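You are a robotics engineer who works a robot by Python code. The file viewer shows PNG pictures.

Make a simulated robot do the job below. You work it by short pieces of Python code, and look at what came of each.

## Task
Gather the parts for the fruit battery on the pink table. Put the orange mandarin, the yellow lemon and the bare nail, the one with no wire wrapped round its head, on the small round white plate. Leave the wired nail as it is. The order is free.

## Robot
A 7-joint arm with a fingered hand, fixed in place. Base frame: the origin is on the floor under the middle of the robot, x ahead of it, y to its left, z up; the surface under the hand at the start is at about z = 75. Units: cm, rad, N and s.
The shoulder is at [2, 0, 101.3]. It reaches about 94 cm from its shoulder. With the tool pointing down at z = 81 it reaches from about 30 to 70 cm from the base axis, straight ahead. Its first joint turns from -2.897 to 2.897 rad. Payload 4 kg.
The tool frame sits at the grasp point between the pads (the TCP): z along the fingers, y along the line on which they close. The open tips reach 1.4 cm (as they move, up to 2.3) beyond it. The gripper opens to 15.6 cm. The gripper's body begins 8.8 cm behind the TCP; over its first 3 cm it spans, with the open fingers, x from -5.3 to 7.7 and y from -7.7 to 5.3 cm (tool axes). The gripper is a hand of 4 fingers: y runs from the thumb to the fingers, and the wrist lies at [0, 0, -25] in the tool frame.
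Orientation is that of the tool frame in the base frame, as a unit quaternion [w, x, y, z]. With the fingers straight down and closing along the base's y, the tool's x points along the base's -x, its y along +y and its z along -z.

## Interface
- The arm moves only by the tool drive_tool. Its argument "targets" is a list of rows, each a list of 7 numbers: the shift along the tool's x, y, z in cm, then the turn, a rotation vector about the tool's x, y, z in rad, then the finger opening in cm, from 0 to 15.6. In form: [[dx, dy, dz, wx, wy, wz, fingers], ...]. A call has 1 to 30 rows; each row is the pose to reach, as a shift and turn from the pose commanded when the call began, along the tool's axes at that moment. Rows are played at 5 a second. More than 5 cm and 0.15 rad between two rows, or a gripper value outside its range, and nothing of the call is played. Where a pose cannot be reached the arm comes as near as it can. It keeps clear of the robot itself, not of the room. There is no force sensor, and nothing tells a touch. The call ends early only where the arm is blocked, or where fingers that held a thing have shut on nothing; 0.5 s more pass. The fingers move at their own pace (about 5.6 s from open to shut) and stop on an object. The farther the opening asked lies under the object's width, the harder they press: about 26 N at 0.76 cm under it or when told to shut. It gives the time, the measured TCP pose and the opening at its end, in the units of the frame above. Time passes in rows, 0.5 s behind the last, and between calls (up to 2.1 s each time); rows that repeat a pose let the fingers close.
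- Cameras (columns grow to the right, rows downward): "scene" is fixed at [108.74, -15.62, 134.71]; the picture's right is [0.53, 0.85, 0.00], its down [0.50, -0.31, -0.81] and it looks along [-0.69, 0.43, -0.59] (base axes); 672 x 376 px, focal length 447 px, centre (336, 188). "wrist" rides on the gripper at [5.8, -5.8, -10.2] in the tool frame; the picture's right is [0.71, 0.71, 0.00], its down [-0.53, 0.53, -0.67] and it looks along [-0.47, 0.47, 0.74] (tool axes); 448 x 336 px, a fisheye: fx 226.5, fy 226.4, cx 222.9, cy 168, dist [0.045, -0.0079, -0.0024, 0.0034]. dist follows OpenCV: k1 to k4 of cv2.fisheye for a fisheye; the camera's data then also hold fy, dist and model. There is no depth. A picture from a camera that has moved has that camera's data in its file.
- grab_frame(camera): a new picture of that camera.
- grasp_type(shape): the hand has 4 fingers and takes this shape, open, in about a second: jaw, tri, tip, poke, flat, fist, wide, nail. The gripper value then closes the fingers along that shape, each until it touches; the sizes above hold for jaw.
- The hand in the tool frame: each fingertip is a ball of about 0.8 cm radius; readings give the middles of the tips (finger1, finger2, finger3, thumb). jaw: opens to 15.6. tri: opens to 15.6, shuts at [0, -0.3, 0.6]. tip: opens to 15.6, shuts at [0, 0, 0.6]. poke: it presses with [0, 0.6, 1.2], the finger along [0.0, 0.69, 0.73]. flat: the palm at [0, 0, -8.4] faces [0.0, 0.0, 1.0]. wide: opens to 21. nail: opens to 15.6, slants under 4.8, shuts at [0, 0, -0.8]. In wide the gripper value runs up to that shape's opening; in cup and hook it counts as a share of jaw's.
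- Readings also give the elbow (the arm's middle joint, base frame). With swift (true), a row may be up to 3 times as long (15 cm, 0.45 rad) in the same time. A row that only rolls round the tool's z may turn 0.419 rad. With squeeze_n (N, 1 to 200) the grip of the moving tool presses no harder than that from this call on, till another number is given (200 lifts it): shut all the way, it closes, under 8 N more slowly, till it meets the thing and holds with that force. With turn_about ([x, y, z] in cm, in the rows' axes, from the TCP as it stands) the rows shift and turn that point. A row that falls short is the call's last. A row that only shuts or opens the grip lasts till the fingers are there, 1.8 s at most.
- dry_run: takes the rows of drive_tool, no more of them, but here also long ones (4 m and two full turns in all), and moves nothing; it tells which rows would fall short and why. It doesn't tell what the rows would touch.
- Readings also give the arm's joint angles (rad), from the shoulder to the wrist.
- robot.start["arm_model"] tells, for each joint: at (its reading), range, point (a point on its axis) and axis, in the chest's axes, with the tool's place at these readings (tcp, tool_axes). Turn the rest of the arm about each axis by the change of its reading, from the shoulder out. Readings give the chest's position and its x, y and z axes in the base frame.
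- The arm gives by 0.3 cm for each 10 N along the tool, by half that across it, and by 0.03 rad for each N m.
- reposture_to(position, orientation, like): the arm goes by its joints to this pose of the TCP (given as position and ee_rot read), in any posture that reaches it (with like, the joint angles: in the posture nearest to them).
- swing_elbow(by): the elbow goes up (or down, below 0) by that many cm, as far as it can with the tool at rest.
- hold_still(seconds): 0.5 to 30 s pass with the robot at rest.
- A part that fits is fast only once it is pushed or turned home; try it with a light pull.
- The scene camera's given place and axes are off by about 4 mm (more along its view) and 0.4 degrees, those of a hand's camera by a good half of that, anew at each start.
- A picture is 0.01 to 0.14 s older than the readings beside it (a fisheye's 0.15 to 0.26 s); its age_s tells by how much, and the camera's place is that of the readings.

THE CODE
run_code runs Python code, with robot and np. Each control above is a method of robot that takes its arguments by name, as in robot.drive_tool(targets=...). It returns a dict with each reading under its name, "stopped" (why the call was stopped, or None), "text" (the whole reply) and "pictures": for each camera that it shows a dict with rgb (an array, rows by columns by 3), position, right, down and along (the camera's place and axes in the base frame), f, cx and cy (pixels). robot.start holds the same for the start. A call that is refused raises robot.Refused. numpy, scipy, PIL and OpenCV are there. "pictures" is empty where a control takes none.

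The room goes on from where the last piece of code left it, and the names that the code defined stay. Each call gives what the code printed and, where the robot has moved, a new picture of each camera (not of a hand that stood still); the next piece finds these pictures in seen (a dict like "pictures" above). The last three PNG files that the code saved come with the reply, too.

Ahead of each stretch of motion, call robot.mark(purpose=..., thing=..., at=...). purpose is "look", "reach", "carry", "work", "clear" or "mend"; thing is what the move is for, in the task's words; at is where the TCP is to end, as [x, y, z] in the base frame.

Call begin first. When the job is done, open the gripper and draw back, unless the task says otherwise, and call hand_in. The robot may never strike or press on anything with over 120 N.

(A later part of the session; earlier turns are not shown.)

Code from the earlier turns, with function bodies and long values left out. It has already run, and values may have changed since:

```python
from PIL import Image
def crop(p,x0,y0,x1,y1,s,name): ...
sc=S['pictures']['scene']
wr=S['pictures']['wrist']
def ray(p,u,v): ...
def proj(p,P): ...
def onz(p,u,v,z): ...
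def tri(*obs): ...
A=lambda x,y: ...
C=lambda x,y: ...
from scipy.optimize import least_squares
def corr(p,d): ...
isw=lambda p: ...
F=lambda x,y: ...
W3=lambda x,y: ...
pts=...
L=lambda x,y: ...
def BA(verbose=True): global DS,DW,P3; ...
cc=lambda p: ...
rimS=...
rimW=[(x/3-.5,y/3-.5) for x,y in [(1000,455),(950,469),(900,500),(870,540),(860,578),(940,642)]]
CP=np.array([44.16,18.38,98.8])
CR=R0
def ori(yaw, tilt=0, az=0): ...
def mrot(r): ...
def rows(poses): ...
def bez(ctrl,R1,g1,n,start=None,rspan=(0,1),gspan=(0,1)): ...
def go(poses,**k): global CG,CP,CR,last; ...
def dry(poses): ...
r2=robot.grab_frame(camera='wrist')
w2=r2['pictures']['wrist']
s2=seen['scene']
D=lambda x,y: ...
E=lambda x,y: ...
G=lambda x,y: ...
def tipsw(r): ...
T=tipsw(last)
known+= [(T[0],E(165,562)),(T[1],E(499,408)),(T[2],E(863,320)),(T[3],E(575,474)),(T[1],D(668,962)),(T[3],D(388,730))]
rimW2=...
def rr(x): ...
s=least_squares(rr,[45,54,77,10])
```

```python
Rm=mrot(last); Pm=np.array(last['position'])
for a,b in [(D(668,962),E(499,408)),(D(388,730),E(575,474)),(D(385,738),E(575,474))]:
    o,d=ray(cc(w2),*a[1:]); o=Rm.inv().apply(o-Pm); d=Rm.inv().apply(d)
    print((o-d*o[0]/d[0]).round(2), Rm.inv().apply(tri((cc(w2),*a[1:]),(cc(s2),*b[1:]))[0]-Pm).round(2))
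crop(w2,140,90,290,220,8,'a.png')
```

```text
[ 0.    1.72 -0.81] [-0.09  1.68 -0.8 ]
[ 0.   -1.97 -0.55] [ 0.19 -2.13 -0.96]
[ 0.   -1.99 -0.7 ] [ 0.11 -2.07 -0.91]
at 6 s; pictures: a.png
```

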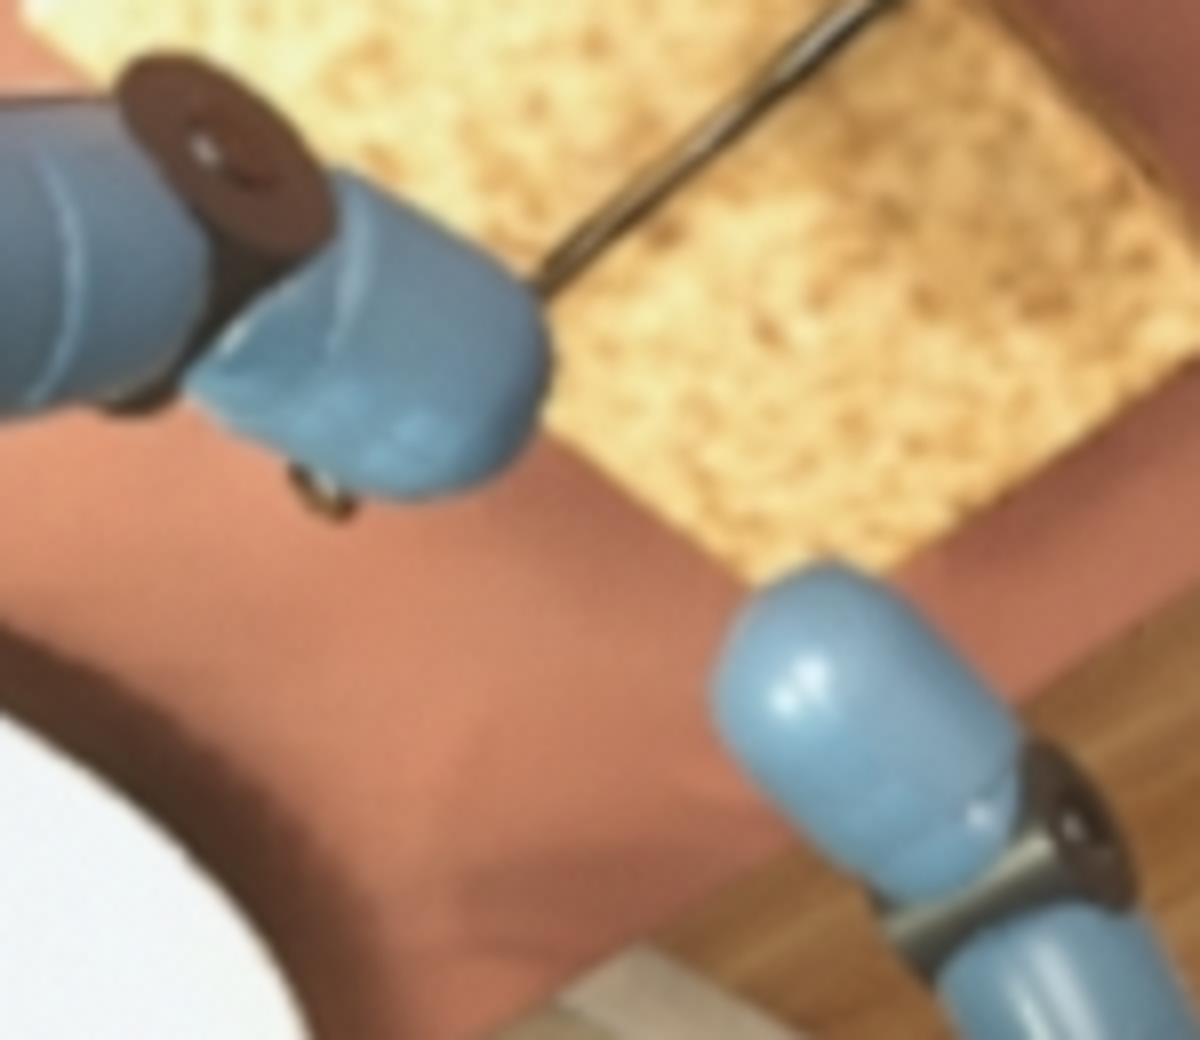

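```python
known=known[:8]+[known[8],known[10]]
r=go(bez([[45.83,32.15,78.5]],ori(90),1.5,7,gspan=(0,.5)))
w3=robot.grab_frame(camera='wrist')['pictures']['wrist']; s3=robot.grab_frame(camera='scene')['pictures']['scene']
crop(w3,130,40,340,240,6,'a.png'); crop(s3,320,150,410,220,12,'c.png')
for n in ['head','tip','cor1','cor2','cor3','cor4']: print(n,((proj(cc(w3),P3[n])+.5-[130,40])*6).round(0))
```

```text
clock: 8.3
position: [45.84, 32.17, 78.45]
ee_rot: [-0.002, -0.707, 0.708, 0.001]
grip_width: 1.47
shape: nail
fingertips: [[11.35, 0.01, -1.01], [0.02, 1.48, -0.77], [-11.31, -0.01, -1.01], [-0.01, -1.62, -0.81]]
joint angles: [1.805, -1.042, 2.066, 1.553, -2.166, -1.161, 0.049]
elbow: [11.76, 27.67, 116.17]
joints allow a turn about the tool's z of: [2.967, -3.316]
chest position: [-0.12, -0.14, 101.33]
chest axes: [[1.0, 0.0, 0.0], [0.0, 1.0, 0.0], [0.0, 0.0, 1.0]]
head [251. 871.]
tip [956. 304.]
cor1 [-54. 476.]
cor2 [335. -15.]
cor3 [675. 981.]
cor4 [1066.  732.]
at 8 s; pictures: scene, wrist, a.png, c.png
```

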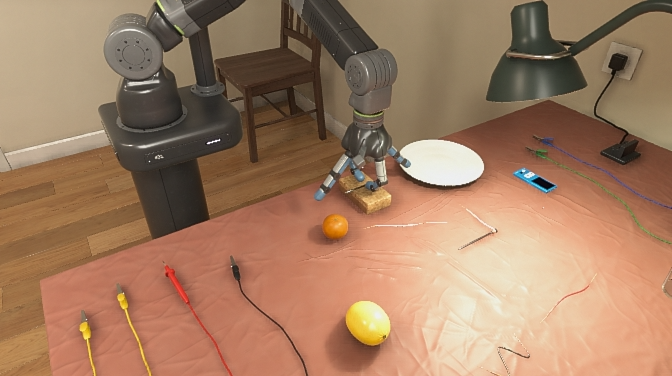

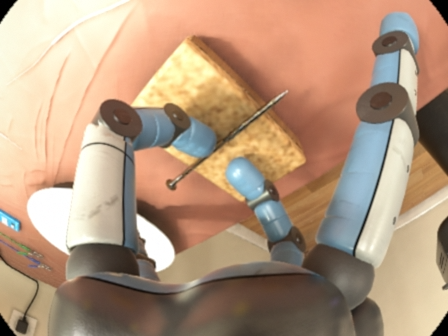

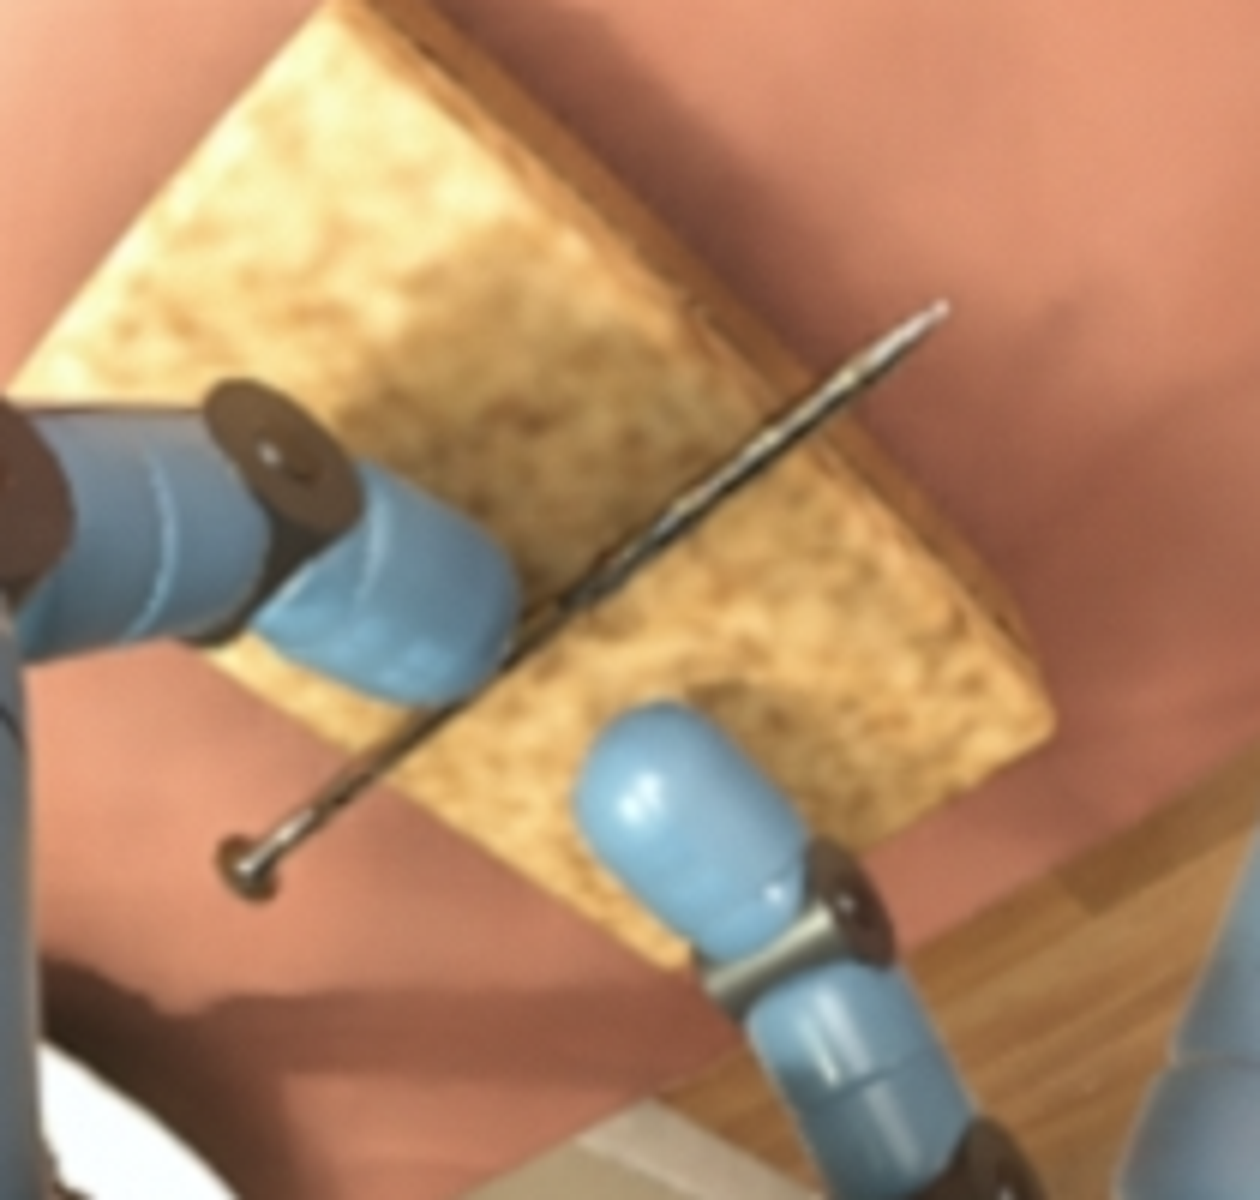

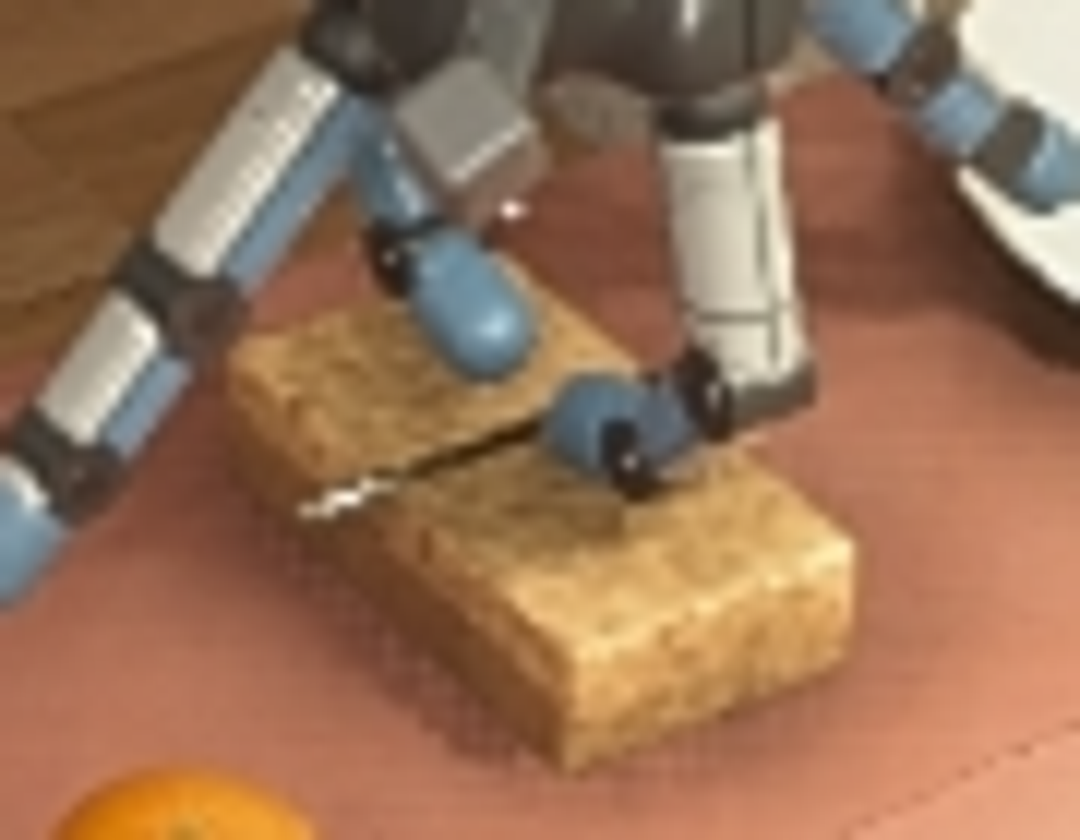

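```python
H=lambda x,y:(w3,130+x/6-.5,40+y/6-.5)
pts['tip'].append(H(948,304)); pts['head'].append(H(246,870)); pts['cor4'].append(H(1060,733)); pts['cor3'].append(H(670,978))
BA()
for n in ('tip','head','cor4'): print(n,tri(*[(cc(p),u,v) for p,u,v in pts[n] if isw(p)]))
```

```text
[ 0.2972  0.0432  1.229  -0.006   0.0059  0.0059] [ 0.2527  0.3367 -0.1344  0.     -0.001   0.0006] rms 0.6247342669280648 2.1710204799622446
mand [52.77 20.15 77.01]
stem [53.3  19.85 79.36]
head [45.98 36.86 78.1 ]
tip [45.98 26.94 78.22]
cor1 [51.36 34.92 77.7 ]
cor2 [51.4  28.73 77.81]
cor3 [40.78 34.87 77.85]
cor4 [40.49 29.01 77.59]
wtip [68.64 37.76 74.71]
whead [69.18 47.16 75.17]
tcorner [ 35.62 109.38  74.55]
plug [ 50.22 111.85  90.35]
clipend [54.29 -0.58 75.31]
tip (array([45.97, 26.99, 78.3 ]), [0.16, 0.1, 0.07])
head (array([46.  , 36.76, 78.16]), [0.08, 0.05, 0.06])
cor4 (array([40.52, 28.99, 77.62]), [0.05, 0.03, 0.04])
at 8 s; pictures: none, as the robot has not moved
```

```python
R=ori(90); p=np.array([45.89,32.15,77.72])
r=go([(p+[0,0,.35],R,1.5),(p,R,1.5),(p,R,1.5),(p,R,0),(p,R,0)],squeeze_n=5)
w4=robot.grab_frame(camera='wrist')['pictures']['wrist']
crop(w4,130,40,340,240,6,'a.png')
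```

```text
clock: 10.4
position: [45.98, 32.15, 77.77]
ee_rot: [-0.001, -0.707, 0.708, 0.001]
grip_width: 0.07
shape: nail
fingertips: [[10.39, -0.03, -0.19], [-0.06, 0.68, -0.93], [-10.38, 0.06, -0.21], [0.06, -0.65, -0.97]]
joint angles: [1.81, -1.052, 2.072, 1.555, -2.154, -1.15, 0.044]
elbow: [12.1, 27.79, 115.81]
joints allow a turn about the tool's z of: [2.967, -3.316]
chest position: [-0.12, -0.14, 101.33]
chest axes: [[1.0, 0.0, 0.0], [0.0, 1.0, 0.0], [0.0, 0.0, 1.0]]
at 10 s; pictures: scene, wrist, a.png
```

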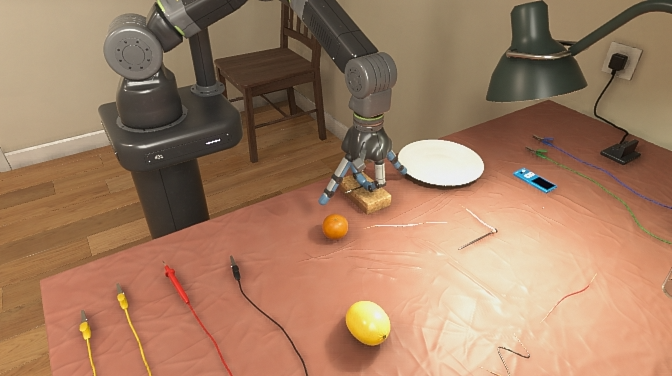

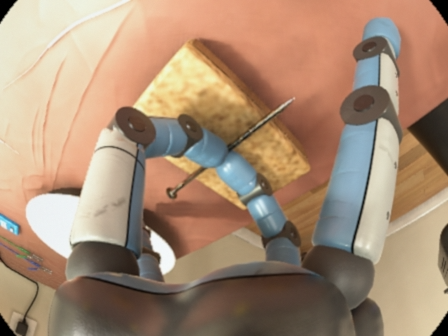

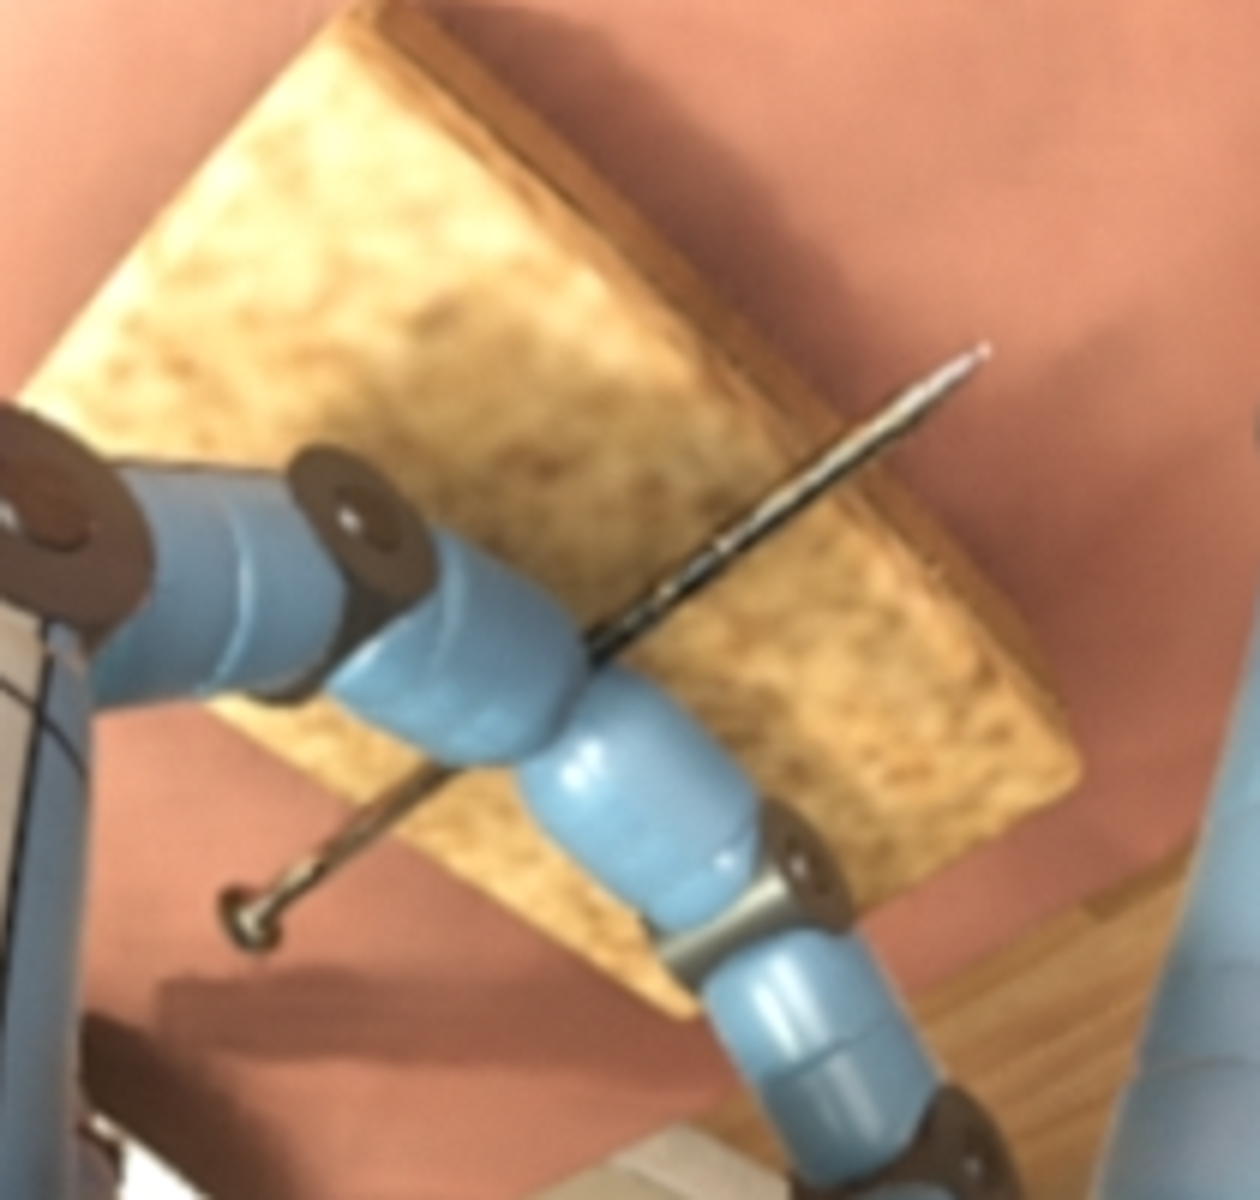

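```python
robot.mark(purpose='carry',thing='bare nail',at=[46,53.9,76.2])
r=go([(p+[0,0,.8*i],R,0) for i in range(1,5)])
w5=robot.grab_frame(camera='wrist')['pictures']['wrist']; s5=robot.grab_frame(camera='scene')['pictures']['scene']
crop(w5,130,40,340,240,6,'a.png'); crop(s5,310,130,430,220,10,'c.png')
```

```text
clock: 11.7
position: [45.8, 32.2, 80.95]
ee_rot: [-0.001, -0.707, 0.708, 0.0]
grip_width: 0.02
shape: nail
fingertips: [[9.39, 0.05, 0.25], [0.0, 0.69, -0.82], [-9.4, 0.06, 0.27], [0.0, -0.7, -0.78]]
joint angles: [1.787, -1.016, 2.025, 1.548, -2.183, -1.204, 0.058]
elbow: [11.18, 27.23, 117.11]
joints allow a turn about the tool's z of: [2.967, -3.316]
chest position: [-0.12, -0.14, 101.33]
chest axes: [[1.0, 0.0, 0.0], [0.0, 1.0, 0.0], [0.0, 0.0, 1.0]]
at 12 s; pictures: scene, wrist, a.png, c.png
```

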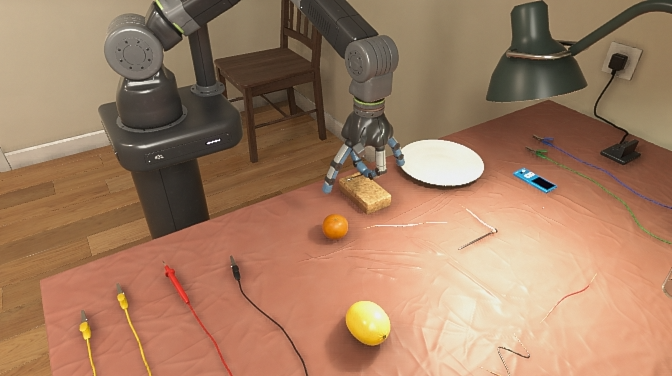

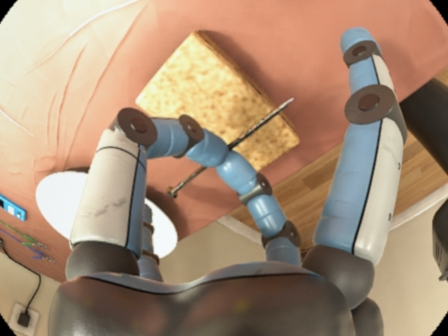

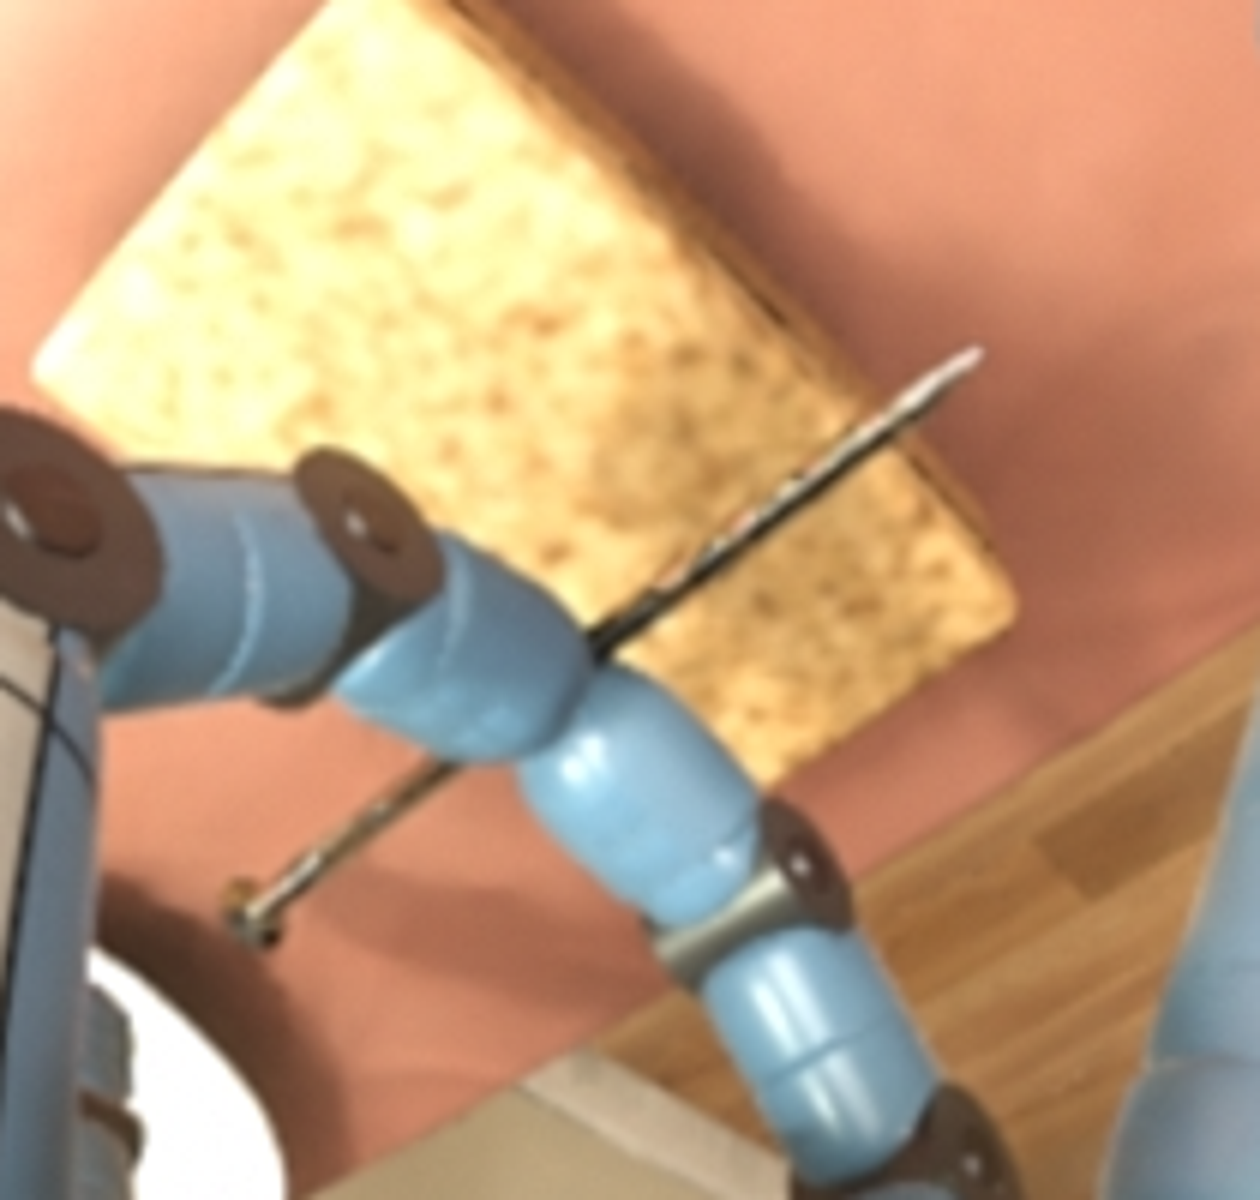

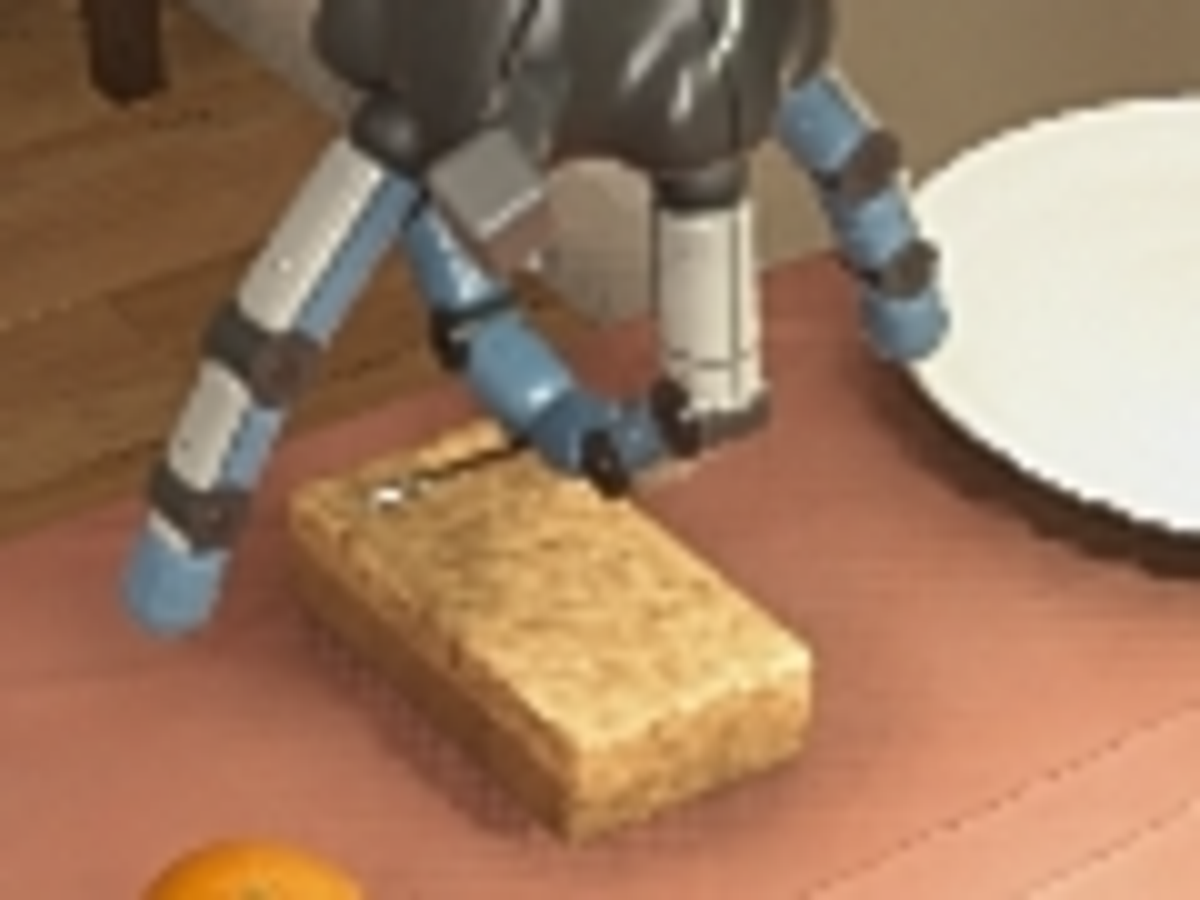

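```python
dry([(CP,CR,0)])
g=robot.grab_frame(camera='wrist'); w6=g['pictures']['wrist']; print(g.keys())
dry([(CP,CR,0)])
crop(w6,0,0,448,336,2,'a.png')
s6=robot.grab_frame(camera='scene')['pictures']['scene']; crop(s6,310,130,430,220,10,'c.png')
```

```text
every row is in reach
fingertips at the last pose, as now bent (base frame): [[45.9, 22.7, 80.7], [45.2, 32.1, 81.8], [45.9, 41.5, 80.7], [46.6, 32.1, 81.8]]
dict_keys(['stopped', 'text', 'taken', 'pictures'])
every row is in reach
fingertips at the last pose, as now bent (base frame): [[45.9, 22.7, 80.7], [45.2, 32.1, 81.8], [45.9, 41.5, 80.7], [46.6, 32.1, 81.8]]
at 12 s; pictures: scene, wrist, a.png, c.png
```

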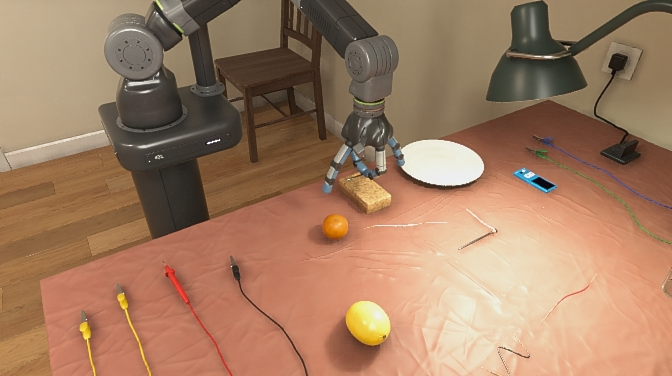

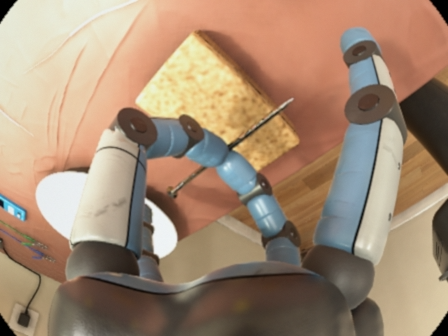

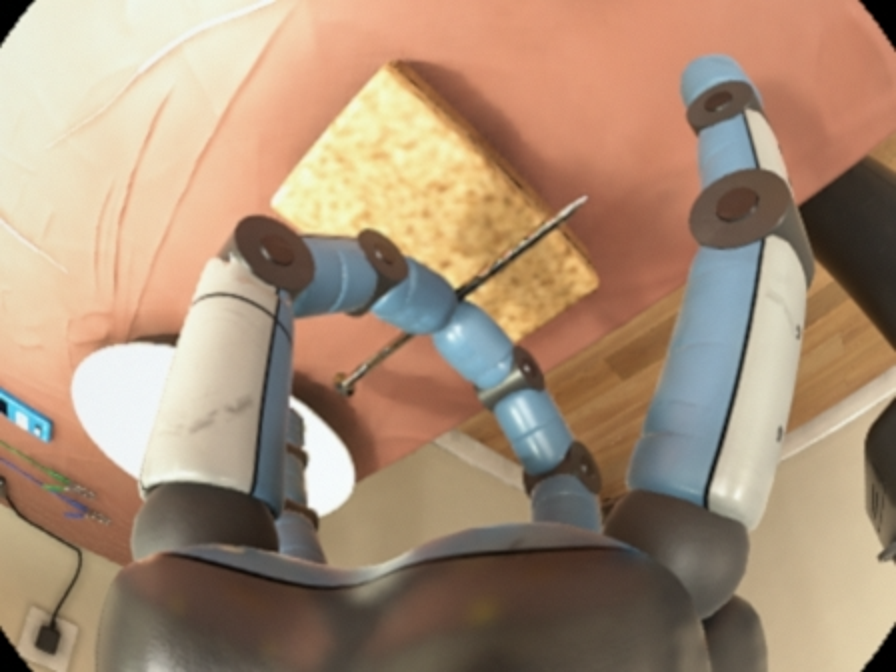

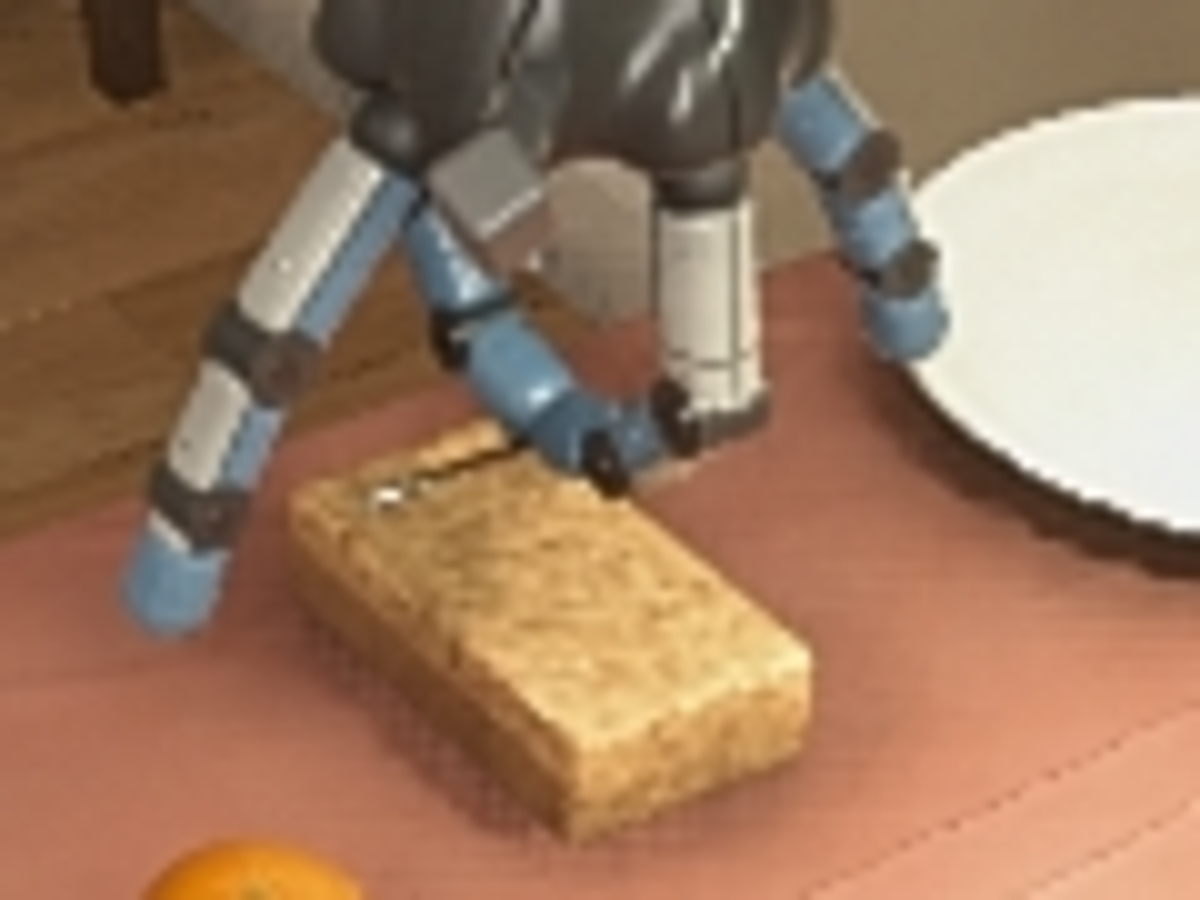

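```python
PC=np.array([46.02,53.9])
for (u,v) in [(437,155.5),(432,147)]:
    print([(z,round(float(np.linalg.norm(onz(cc(sc),u,v,z)[:2]-PC)),1)) for z in (75,75.3,75.6,76,76.4)])
Rn=ori(90,2.5,90)   # finger1 (outside the plate) a little lower
print(Rn.apply([9.4,0,.26]).round(2))
path=bez([[45.9,36,82.5],[46,50.8,83],[46,50.8,78.4]],Rn,0,14)
dry(path+[([46,50.8,76.5],Rn,0)])
r=go(path)
w7=robot.grab_frame(camera='wrist')['pictures']['wrist']; s7=robot.grab_frame(camera='scene')['pictures']['scene']
crop(w7,0,0,448,336,3,'a.png'); crop(s7,375,115,500,205,10,'c.png')
```

```text
[(75, 5.0), (75.3, 4.5), (75.6, 4.0), (76, 3.4), (76.4, 2.7)]
[(75, 9.1), (75.3, 8.6), (75.6, 8.1), (76, 7.4), (76.4, 6.8)]
[-0.   -9.38 -0.67]
every row is in reach
fingertips at the last pose, as now bent (base frame): [[46.0, 41.4, 75.8], [45.3, 50.8, 77.3], [46.0, 60.2, 76.6], [46.7, 50.8, 77.3]]
clock: 15.1
position: [46.07, 50.91, 78.42]
ee_rot: [0.015, -0.707, 0.707, 0.015]
grip_width: 0.02
shape: nail
fingertips: [[9.39, 0.05, 0.25], [0.0, 0.69, -0.82], [-9.4, 0.06, 0.27], [0.0, -0.7, -0.78]]
joint angles: [1.936, -1.311, 2.108, 0.796, -2.1, -1.374, 0.527]
elbow: [16.47, 28.49, 108.01]
joints allow a turn about the tool's z of: [2.443, -3.491]
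chest position: [-0.12, -0.14, 101.33]
chest axes: [[1.0, 0.0, 0.0], [0.0, 1.0, 0.0], [0.0, 0.0, 1.0]]
at 15 s; pictures: scene, wrist, a.png, c.png
```

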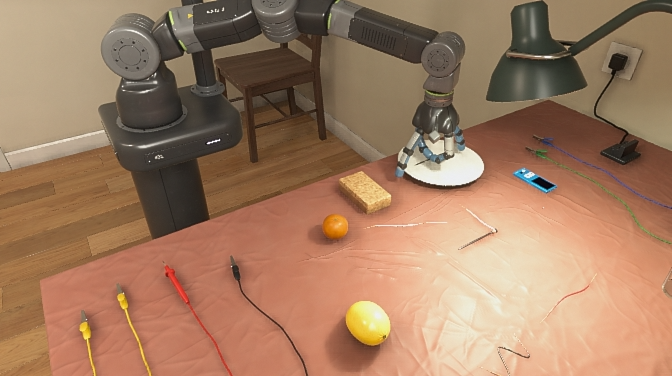

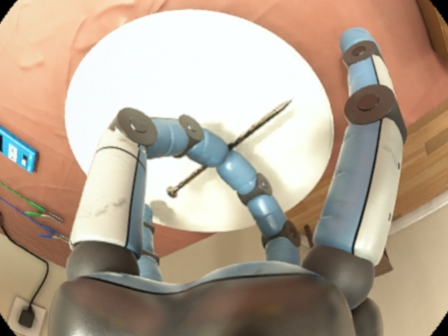

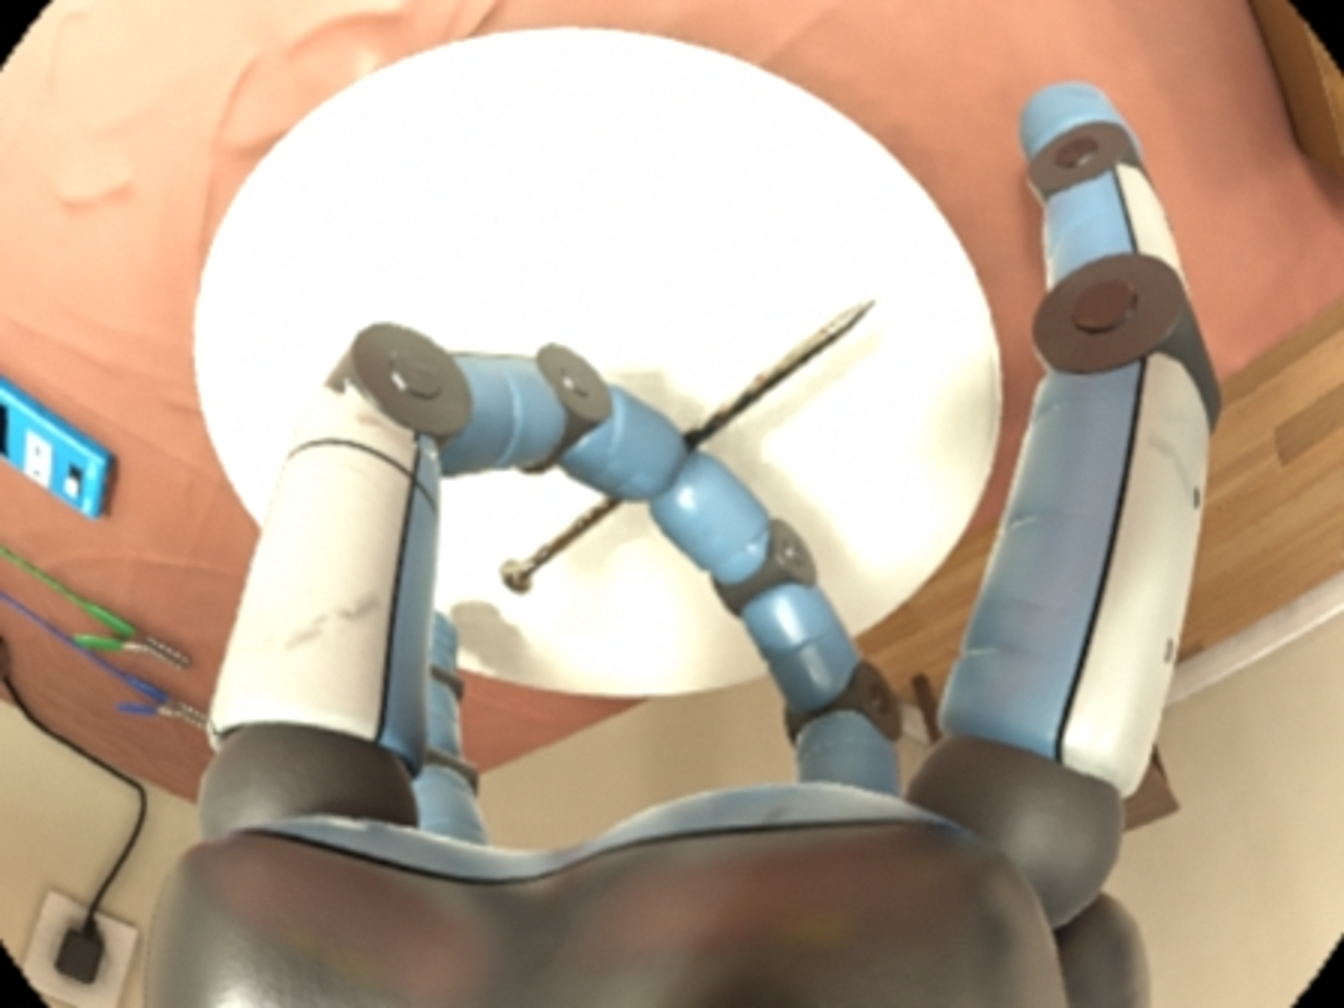

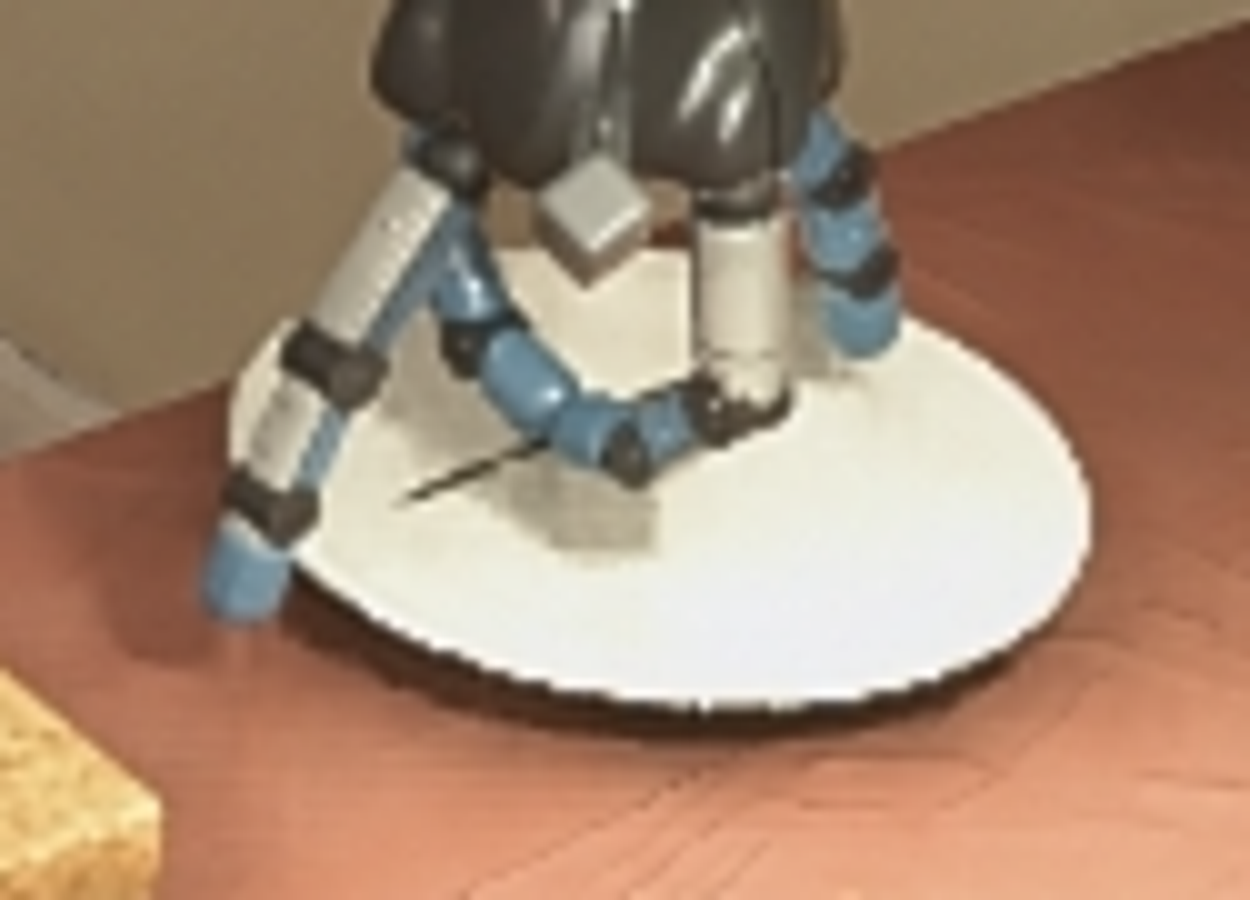

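```python
W7=lambda x,y:(w7,x/3-.5,y/3-.5)
rim7=[W7(*a)[1:] for a in [(570,27),(400,62),(260,165),(194,340),(225,480),(560,690),(700,692),(900,600),(975,510),(1001,390),(950,230),(780,78)]]
def rr(x): return [np.linalg.norm(onz(cc(p),u,v,x[2])[:2]-x[:2])-x[3] for p,l in [(sc,rimS),(wr,rimW),(w2,rimW2),(w7,rim7)] for u,v in l]
s=least_squares(rr,[45,54,77,10]); print('plate',s.x.round(2),s.fun.round(2))
T=tipsw(last); print(np.round(T,2))
def shadow(P,obs,Lp=np.array([72,40,109.])):
    o,d=ray(cc(obs[0]),*obs[1:]); e=(P-Lp)/np.linalg.norm(P-Lp)
    t=np.linalg.lstsq(np.c_[e,-d],o-P,rcond=None)[0]; return (P+t[0]*e).round(2),(o+t[1]*d).round(2)
print(shadow(T[2],W7(478,620))); print(shadow(T[2],(s7,375+82.5-.5,115+36.5-.5)))
print(shadow(T[0],(s7,375+16.5-.5,115+63.5-.5)))
g=w7['rgb'][80:240,130:340].astype(float)
Image.fromarray(np.clip((g-170)*3,0,255).astype(np.uint8)).resize((1260,960),Image.BICUBIC).save('a.png')
Rm=mrot(last);Pm=np.array(last['position'])
for a in [(876,301),(517,575)]:
    o,d=ray(cc(w7),*W7(*a)[1:]); o=Rm.inv().apply(o-Pm); d=Rm.inv().apply(d); q=o-d*o[1]/d[1]; print(q.round(2),(Pm+Rm.apply(q)).round(2))
```

```text
plate [46.   53.99 76.75 10.02] [ 0.03  0.12  0.06  0.06 -0.   -0.12 -0.09 -0.03 -0.    0.05  0.04  0.08
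 -0.09 -0.27 -0.05  0.16  0.29  0.08 -0.01  0.25 -0.05 -0.06 -0.04  0.11
 -0.07 -0.   -0.03 -0.01 -0.02  0.01  0.04 -0.06 -0.1  -0.1  -0.02  0.15
 -0.17  0.03 -0.1   0.07  0.02 -0.06 -0.07]
[[46.02 41.54 77.77]
 [45.38 50.88 79.24]
 [46.01 60.31 78.55]
 [46.77 50.88 79.2 ]]
(array([43.81, 62.03, 75.98]), array([43.97, 61.97, 75.8 ]))
(array([43.12, 62.58, 75.16]), array([43.29, 62.64, 75.06]))
(array([43.35, 41.7 , 74.56]), array([43.24, 41.67, 74.65]))
[ 5.08  0.   -0.45] [46.07 45.81 78.66]
[-4.83  0.   -0.12] [46.07 55.73 78.75]
at 15 s; pictures: a.png
```

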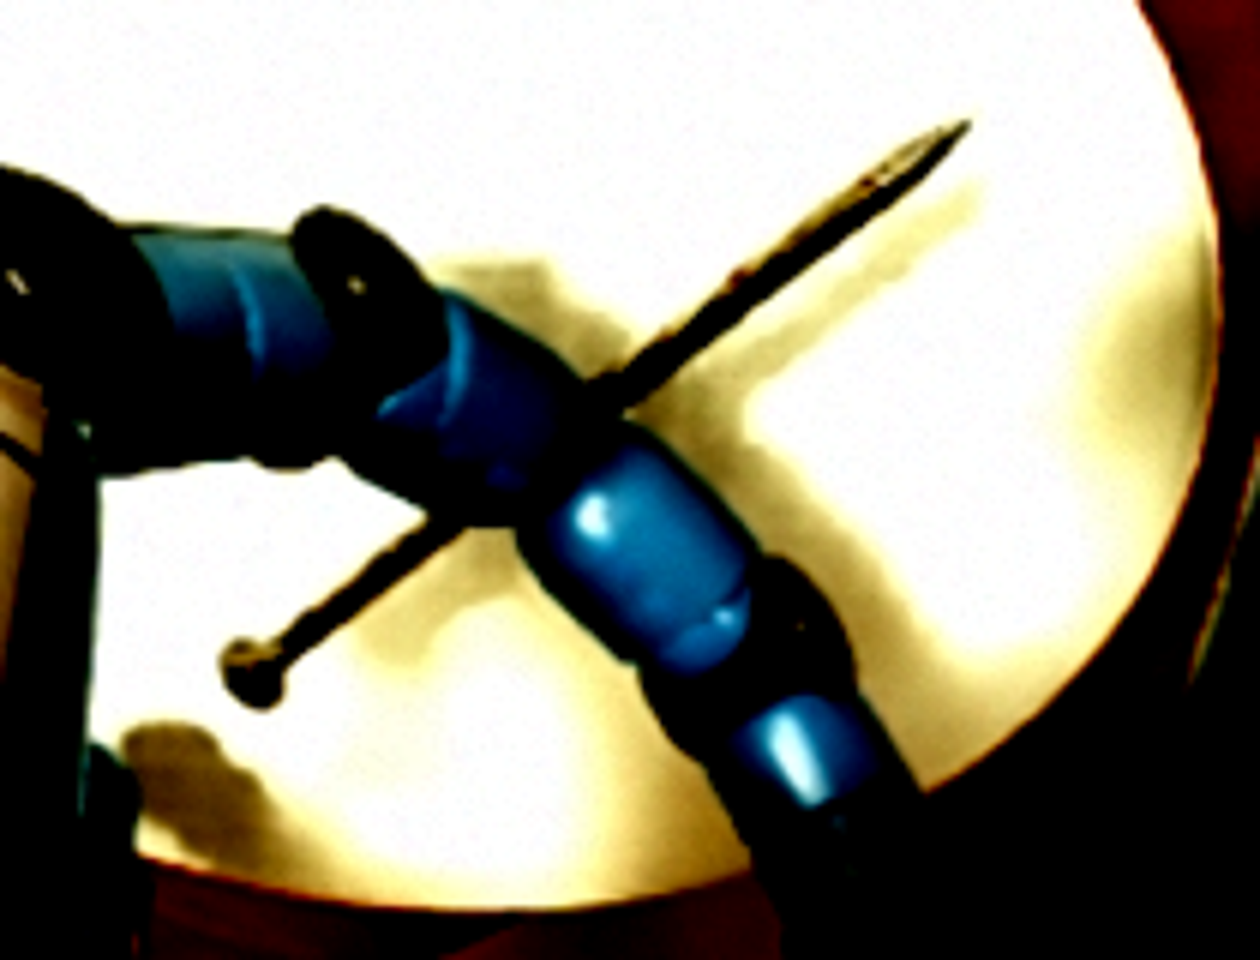

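```python
Z=lambda x,y:(w7,130+x/6-.5,80+y/6-.5)
for P,a in [([46.07,55.73,78.75],(397,637)),([46.07,45.81,78.66],(985,190)),(T[2],(175,750))]:
    q=shadow(np.array(P),Z(*a)); print(q,np.linalg.norm(q[0][:2]-PC))
```

```text
(array([42.77, 57.73, 74.9 ]), array([42.8 , 57.72, 74.85])) 5.023086700426341
(array([43.82, 46.32, 76.02]), array([43.84, 46.52, 76.04])) 7.892806851811336
(array([43.79, 62.05, 75.94]), array([44.05, 61.94, 75.65])) 8.449579871212533
at 15 s; pictures: none, as the robot has not moved
```

```python
p=np.array([45.97,50.85,76.4])
r=go(bez([p],Rn,0,4)+[(p,Rn,0),(p,Rn,2.0)])
robot.mark(purpose='clear',thing='bare nail',at=[46,47,87])
w8=robot.grab_frame(camera='wrist')['pictures']['wrist']; crop(w8,0,0,448,336,2.5,'a.png')
```

```text
clock: 17.5
position: [46.03, 50.82, 76.44]
ee_rot: [0.016, -0.707, 0.707, 0.015]
grip_width: 1.97
shape: nail
fingertips: [[11.24, 0.03, -0.91], [0.11, 1.83, -0.84], [-11.12, 0.06, -0.88], [-0.07, -1.71, -0.83]]
joint angles: [1.943, -1.323, 2.15, 0.808, -2.122, -1.33, 0.525]
elbow: [16.31, 28.84, 107.26]
joints allow a turn about the tool's z of: [2.443, -3.491]
chest position: [-0.12, -0.14, 101.33]
chest axes: [[1.0, 0.0, 0.0], [0.0, 1.0, 0.0], [0.0, 0.0, 1.0]]
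at 18 s; pictures: scene, wrist, a.png
```

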